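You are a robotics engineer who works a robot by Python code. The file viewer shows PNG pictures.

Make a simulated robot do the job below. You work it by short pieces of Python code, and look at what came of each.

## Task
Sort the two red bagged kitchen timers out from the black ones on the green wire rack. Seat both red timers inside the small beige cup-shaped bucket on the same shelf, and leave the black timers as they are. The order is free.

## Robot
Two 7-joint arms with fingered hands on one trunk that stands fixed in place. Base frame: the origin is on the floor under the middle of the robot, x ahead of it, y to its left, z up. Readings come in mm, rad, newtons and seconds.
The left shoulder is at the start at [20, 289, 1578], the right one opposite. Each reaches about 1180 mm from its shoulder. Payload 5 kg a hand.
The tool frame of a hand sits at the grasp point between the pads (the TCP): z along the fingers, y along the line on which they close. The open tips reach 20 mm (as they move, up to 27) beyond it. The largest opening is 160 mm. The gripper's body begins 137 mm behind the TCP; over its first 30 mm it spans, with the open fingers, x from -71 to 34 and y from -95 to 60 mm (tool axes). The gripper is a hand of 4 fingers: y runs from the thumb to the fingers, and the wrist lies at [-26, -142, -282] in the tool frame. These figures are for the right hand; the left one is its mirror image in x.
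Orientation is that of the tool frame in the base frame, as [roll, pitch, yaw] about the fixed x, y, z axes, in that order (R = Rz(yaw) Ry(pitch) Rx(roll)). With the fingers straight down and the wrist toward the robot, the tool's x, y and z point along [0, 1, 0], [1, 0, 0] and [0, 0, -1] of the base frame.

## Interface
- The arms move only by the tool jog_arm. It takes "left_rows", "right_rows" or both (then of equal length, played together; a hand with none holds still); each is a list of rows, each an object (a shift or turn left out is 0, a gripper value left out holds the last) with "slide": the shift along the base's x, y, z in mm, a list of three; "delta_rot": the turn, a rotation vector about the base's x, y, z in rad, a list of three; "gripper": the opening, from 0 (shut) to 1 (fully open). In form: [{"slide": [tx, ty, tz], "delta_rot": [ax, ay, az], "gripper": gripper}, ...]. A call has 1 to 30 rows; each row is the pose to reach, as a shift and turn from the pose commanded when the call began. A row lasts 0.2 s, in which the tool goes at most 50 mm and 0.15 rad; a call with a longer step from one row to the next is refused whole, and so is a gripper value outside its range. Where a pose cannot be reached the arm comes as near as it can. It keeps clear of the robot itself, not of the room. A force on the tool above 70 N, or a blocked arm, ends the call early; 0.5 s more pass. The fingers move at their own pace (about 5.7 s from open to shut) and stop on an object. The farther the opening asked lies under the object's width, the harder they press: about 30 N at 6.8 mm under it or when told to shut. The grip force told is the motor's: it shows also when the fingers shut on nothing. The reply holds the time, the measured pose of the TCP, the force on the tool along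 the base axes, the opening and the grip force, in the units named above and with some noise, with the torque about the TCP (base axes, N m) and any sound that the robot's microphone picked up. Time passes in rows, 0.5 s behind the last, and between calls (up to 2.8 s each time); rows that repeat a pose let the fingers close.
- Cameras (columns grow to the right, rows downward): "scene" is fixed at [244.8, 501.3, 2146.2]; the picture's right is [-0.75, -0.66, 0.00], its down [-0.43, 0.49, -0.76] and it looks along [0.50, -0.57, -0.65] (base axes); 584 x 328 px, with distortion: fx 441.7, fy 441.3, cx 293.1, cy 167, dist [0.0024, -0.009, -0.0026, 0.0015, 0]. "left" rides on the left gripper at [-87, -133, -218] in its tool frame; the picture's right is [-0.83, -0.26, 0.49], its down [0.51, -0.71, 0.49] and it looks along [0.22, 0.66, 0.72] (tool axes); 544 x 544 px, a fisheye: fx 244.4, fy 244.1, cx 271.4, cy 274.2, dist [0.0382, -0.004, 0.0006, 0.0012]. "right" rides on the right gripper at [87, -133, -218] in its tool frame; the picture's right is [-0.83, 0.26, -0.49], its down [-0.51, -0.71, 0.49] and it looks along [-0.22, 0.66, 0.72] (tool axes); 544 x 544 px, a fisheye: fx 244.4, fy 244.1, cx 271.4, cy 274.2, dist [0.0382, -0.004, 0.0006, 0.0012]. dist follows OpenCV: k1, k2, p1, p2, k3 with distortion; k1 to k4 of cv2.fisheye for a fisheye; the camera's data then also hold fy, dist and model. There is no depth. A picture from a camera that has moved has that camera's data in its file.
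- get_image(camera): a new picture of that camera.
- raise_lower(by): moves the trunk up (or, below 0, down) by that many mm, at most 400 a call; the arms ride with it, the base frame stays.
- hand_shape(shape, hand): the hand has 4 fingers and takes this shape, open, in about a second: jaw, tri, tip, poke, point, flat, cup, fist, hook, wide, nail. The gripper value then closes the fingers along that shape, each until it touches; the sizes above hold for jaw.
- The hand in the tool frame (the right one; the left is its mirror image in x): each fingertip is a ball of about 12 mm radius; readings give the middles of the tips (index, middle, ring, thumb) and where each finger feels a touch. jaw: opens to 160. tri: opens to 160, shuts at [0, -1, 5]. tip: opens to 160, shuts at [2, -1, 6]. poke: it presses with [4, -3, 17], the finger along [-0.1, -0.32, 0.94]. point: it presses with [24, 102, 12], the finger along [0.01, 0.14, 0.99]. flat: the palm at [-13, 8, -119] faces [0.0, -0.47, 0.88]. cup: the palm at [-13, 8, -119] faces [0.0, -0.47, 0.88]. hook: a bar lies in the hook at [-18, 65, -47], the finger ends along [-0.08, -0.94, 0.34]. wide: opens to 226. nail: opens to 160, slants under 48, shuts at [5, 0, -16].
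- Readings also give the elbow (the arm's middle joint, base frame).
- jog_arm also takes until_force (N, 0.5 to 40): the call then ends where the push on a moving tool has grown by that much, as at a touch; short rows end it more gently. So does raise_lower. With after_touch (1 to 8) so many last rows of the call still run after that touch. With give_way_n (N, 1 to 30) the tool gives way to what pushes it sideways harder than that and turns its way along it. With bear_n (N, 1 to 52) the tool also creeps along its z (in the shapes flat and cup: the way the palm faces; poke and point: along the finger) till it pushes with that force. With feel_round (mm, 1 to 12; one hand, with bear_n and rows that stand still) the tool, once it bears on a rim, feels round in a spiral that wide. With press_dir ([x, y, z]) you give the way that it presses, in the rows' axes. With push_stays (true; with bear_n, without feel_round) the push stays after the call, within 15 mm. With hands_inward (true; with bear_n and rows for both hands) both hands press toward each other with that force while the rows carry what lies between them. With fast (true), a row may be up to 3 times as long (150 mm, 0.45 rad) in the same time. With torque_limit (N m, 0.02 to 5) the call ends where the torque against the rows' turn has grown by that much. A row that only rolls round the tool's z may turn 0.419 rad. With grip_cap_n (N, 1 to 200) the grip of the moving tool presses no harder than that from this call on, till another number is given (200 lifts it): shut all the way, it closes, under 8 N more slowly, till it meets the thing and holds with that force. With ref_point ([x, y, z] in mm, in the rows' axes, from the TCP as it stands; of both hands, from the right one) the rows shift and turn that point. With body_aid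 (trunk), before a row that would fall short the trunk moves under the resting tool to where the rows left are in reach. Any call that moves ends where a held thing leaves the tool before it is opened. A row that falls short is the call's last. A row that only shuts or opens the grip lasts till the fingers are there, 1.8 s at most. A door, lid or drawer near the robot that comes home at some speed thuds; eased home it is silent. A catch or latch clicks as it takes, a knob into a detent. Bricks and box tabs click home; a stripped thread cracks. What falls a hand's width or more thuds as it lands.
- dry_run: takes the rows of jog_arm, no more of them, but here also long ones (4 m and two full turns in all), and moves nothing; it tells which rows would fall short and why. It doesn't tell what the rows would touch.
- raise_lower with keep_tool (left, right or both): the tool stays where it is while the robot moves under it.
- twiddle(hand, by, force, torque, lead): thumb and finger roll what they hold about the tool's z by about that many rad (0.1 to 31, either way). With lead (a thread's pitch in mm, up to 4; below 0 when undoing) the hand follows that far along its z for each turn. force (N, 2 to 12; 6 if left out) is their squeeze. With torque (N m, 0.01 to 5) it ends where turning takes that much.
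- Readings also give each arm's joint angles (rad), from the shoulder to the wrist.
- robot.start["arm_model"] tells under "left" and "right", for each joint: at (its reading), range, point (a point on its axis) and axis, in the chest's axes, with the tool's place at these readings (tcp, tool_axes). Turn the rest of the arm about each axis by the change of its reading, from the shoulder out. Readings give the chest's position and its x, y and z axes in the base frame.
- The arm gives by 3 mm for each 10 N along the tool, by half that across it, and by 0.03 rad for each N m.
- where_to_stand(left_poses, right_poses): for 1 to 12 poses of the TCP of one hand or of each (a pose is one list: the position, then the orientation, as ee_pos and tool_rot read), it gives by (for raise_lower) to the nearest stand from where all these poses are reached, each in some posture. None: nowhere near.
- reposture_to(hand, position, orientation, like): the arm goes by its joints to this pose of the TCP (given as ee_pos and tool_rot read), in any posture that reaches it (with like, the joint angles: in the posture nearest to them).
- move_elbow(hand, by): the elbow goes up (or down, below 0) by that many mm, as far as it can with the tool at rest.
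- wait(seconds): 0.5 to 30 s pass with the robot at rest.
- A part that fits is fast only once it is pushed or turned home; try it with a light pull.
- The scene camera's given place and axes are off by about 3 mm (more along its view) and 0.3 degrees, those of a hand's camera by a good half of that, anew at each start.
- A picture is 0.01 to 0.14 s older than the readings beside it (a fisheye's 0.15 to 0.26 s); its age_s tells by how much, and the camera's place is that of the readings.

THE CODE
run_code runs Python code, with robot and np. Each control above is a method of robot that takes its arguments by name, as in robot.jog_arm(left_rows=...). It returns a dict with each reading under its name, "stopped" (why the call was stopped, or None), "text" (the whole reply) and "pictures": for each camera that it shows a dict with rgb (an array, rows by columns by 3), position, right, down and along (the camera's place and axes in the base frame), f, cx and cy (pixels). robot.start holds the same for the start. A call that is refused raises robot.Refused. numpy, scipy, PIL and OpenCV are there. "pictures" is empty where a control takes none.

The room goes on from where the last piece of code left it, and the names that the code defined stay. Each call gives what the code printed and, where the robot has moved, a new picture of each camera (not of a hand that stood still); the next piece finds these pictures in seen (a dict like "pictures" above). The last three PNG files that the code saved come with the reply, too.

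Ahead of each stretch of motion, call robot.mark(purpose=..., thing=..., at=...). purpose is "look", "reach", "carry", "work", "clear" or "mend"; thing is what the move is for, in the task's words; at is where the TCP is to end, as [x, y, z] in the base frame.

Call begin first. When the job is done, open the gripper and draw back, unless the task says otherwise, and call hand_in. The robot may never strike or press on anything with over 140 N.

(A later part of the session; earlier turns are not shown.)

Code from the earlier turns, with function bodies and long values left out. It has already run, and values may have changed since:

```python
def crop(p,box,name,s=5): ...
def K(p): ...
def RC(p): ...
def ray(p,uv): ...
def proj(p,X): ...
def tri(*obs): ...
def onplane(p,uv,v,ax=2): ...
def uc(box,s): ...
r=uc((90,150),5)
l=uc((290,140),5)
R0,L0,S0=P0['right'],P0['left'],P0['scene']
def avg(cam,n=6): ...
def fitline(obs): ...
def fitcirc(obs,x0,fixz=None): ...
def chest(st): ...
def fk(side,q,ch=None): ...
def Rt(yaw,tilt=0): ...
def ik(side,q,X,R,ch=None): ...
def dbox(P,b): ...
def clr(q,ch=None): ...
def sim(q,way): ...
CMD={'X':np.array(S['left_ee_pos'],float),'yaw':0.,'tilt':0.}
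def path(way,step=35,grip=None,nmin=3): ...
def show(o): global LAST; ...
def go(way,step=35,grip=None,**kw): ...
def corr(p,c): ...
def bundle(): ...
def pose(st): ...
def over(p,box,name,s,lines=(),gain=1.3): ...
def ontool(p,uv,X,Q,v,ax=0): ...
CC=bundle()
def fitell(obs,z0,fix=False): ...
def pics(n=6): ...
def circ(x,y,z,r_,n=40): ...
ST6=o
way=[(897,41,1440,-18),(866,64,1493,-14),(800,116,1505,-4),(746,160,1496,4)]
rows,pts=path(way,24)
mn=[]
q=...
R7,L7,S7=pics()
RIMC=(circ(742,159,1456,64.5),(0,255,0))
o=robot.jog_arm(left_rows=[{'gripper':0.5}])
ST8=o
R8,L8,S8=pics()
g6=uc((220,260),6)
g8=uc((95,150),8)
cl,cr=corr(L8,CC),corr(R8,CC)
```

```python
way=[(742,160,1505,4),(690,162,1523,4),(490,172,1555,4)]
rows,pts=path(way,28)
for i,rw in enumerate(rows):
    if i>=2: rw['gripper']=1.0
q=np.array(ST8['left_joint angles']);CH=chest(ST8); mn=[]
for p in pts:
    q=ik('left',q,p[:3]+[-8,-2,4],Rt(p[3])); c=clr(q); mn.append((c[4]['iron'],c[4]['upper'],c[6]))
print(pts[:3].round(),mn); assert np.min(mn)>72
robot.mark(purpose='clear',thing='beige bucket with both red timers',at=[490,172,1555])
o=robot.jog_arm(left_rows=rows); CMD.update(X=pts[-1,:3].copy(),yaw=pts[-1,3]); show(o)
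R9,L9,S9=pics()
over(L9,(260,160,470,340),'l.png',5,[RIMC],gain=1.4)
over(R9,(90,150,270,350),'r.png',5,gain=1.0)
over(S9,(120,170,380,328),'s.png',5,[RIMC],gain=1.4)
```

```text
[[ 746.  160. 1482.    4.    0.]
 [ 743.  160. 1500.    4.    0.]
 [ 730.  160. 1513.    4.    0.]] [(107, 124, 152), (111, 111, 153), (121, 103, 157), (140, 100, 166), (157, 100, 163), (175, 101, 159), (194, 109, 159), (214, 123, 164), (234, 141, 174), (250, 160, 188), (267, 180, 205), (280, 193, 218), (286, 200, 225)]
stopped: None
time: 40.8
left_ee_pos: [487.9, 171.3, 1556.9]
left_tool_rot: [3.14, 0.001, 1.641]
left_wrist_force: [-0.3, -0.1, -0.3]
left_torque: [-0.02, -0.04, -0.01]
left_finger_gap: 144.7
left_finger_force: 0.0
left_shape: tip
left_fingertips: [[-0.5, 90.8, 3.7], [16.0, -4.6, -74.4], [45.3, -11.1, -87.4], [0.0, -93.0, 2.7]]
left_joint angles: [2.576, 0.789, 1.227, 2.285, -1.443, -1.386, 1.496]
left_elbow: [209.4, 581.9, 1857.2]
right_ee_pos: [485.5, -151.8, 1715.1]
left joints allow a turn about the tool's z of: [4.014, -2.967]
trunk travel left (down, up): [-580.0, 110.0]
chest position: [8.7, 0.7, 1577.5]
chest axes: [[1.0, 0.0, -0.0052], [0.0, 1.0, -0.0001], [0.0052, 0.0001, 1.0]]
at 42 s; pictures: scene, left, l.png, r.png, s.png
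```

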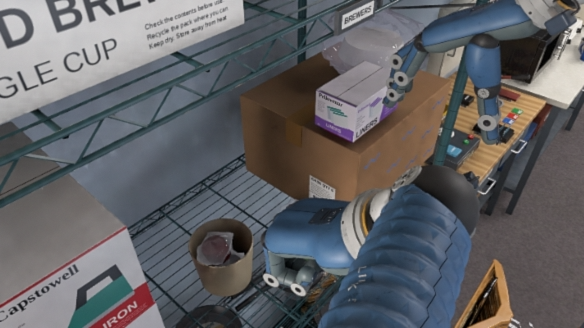

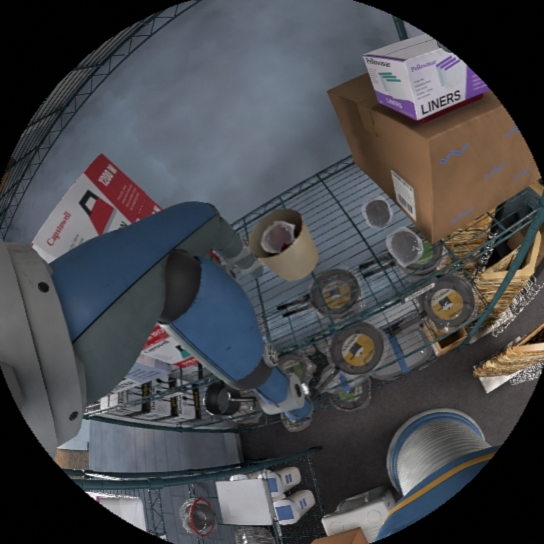

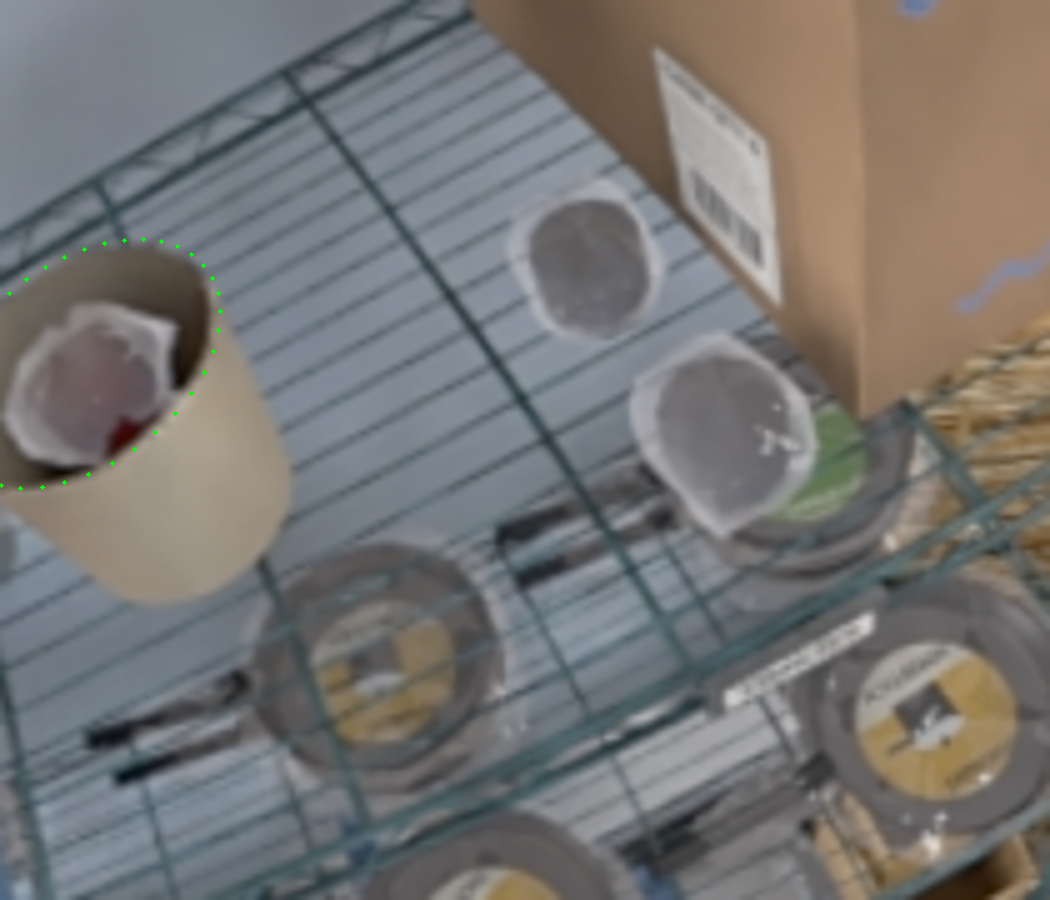

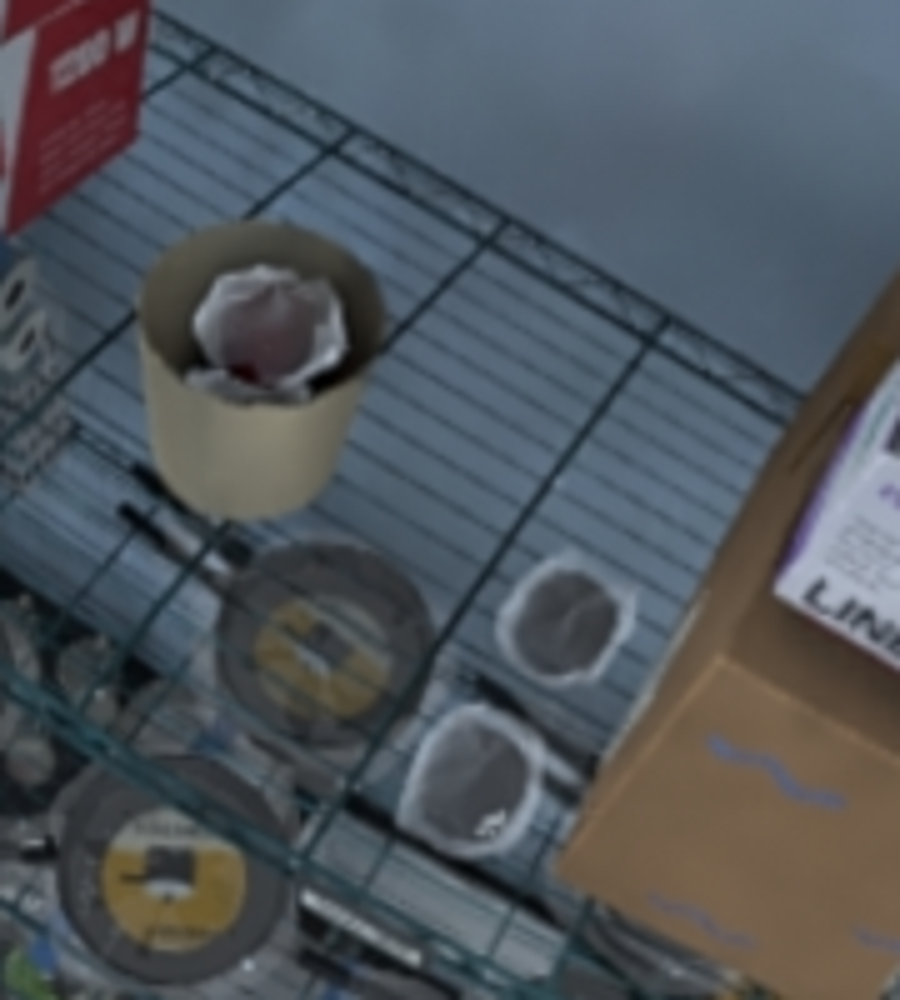

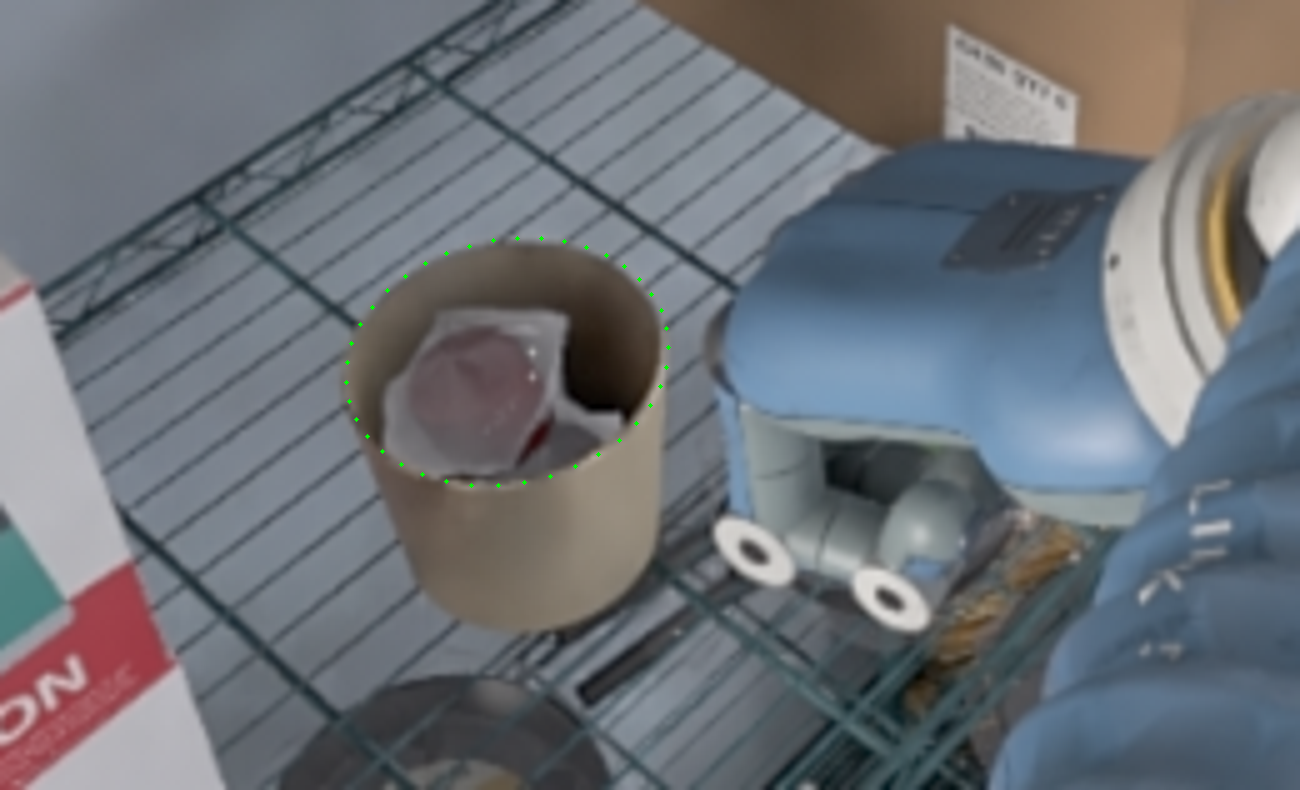

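```python
hl=uc((260,160),5);hr=uc((90,150),5);hs=uc((120,170),5)
cl,cr,cs=[corr(p,CC) for p in(L9,R9,S9)]
print('upper timer centre',tri((cl,hl(93,390)),(cr,hr(262,335)),(cs,hs(480,398))))
print('bag apex',tri((cs,hs(463,368)),(corr(L8,CC),g6(297,378)),(cr,hr(263,292))))
print('black',tri((cl,hl(588,265)),(cr,hr(563,622))),tri((cl,hl(725,432)),(cr,hr(471,782))))
print('black at start',tri((corr(R0,CC),r(565,625)),(corr(L0,CC),l(710,308))),tri((corr(R0,CC),r(473,785)),(corr(L0,CC),l(850,428))))
```

```text
upper timer centre (array([ 754.3,  165.9, 1422.2]), [0.6, 1.3, 1.2])
bag apex (array([ 759.1,  170.9, 1445.2]), [0.5, 2.7, 1.2])
black (array([ 726.7,  -53.1, 1373.2]), [0.1, 0.1]) (array([ 615.2,  -53.8, 1376.8]), [0.2, 0.1])
black at start (array([ 729.5,  -53.9, 1373.1]), [0.3, 0.3]) (array([ 619.2,  -54.6, 1374.5]), [0.6, 0.6])
at 42 s; pictures: none, as the robot has not moved
```

Request:
hand_in()

```text
Handed in.
```

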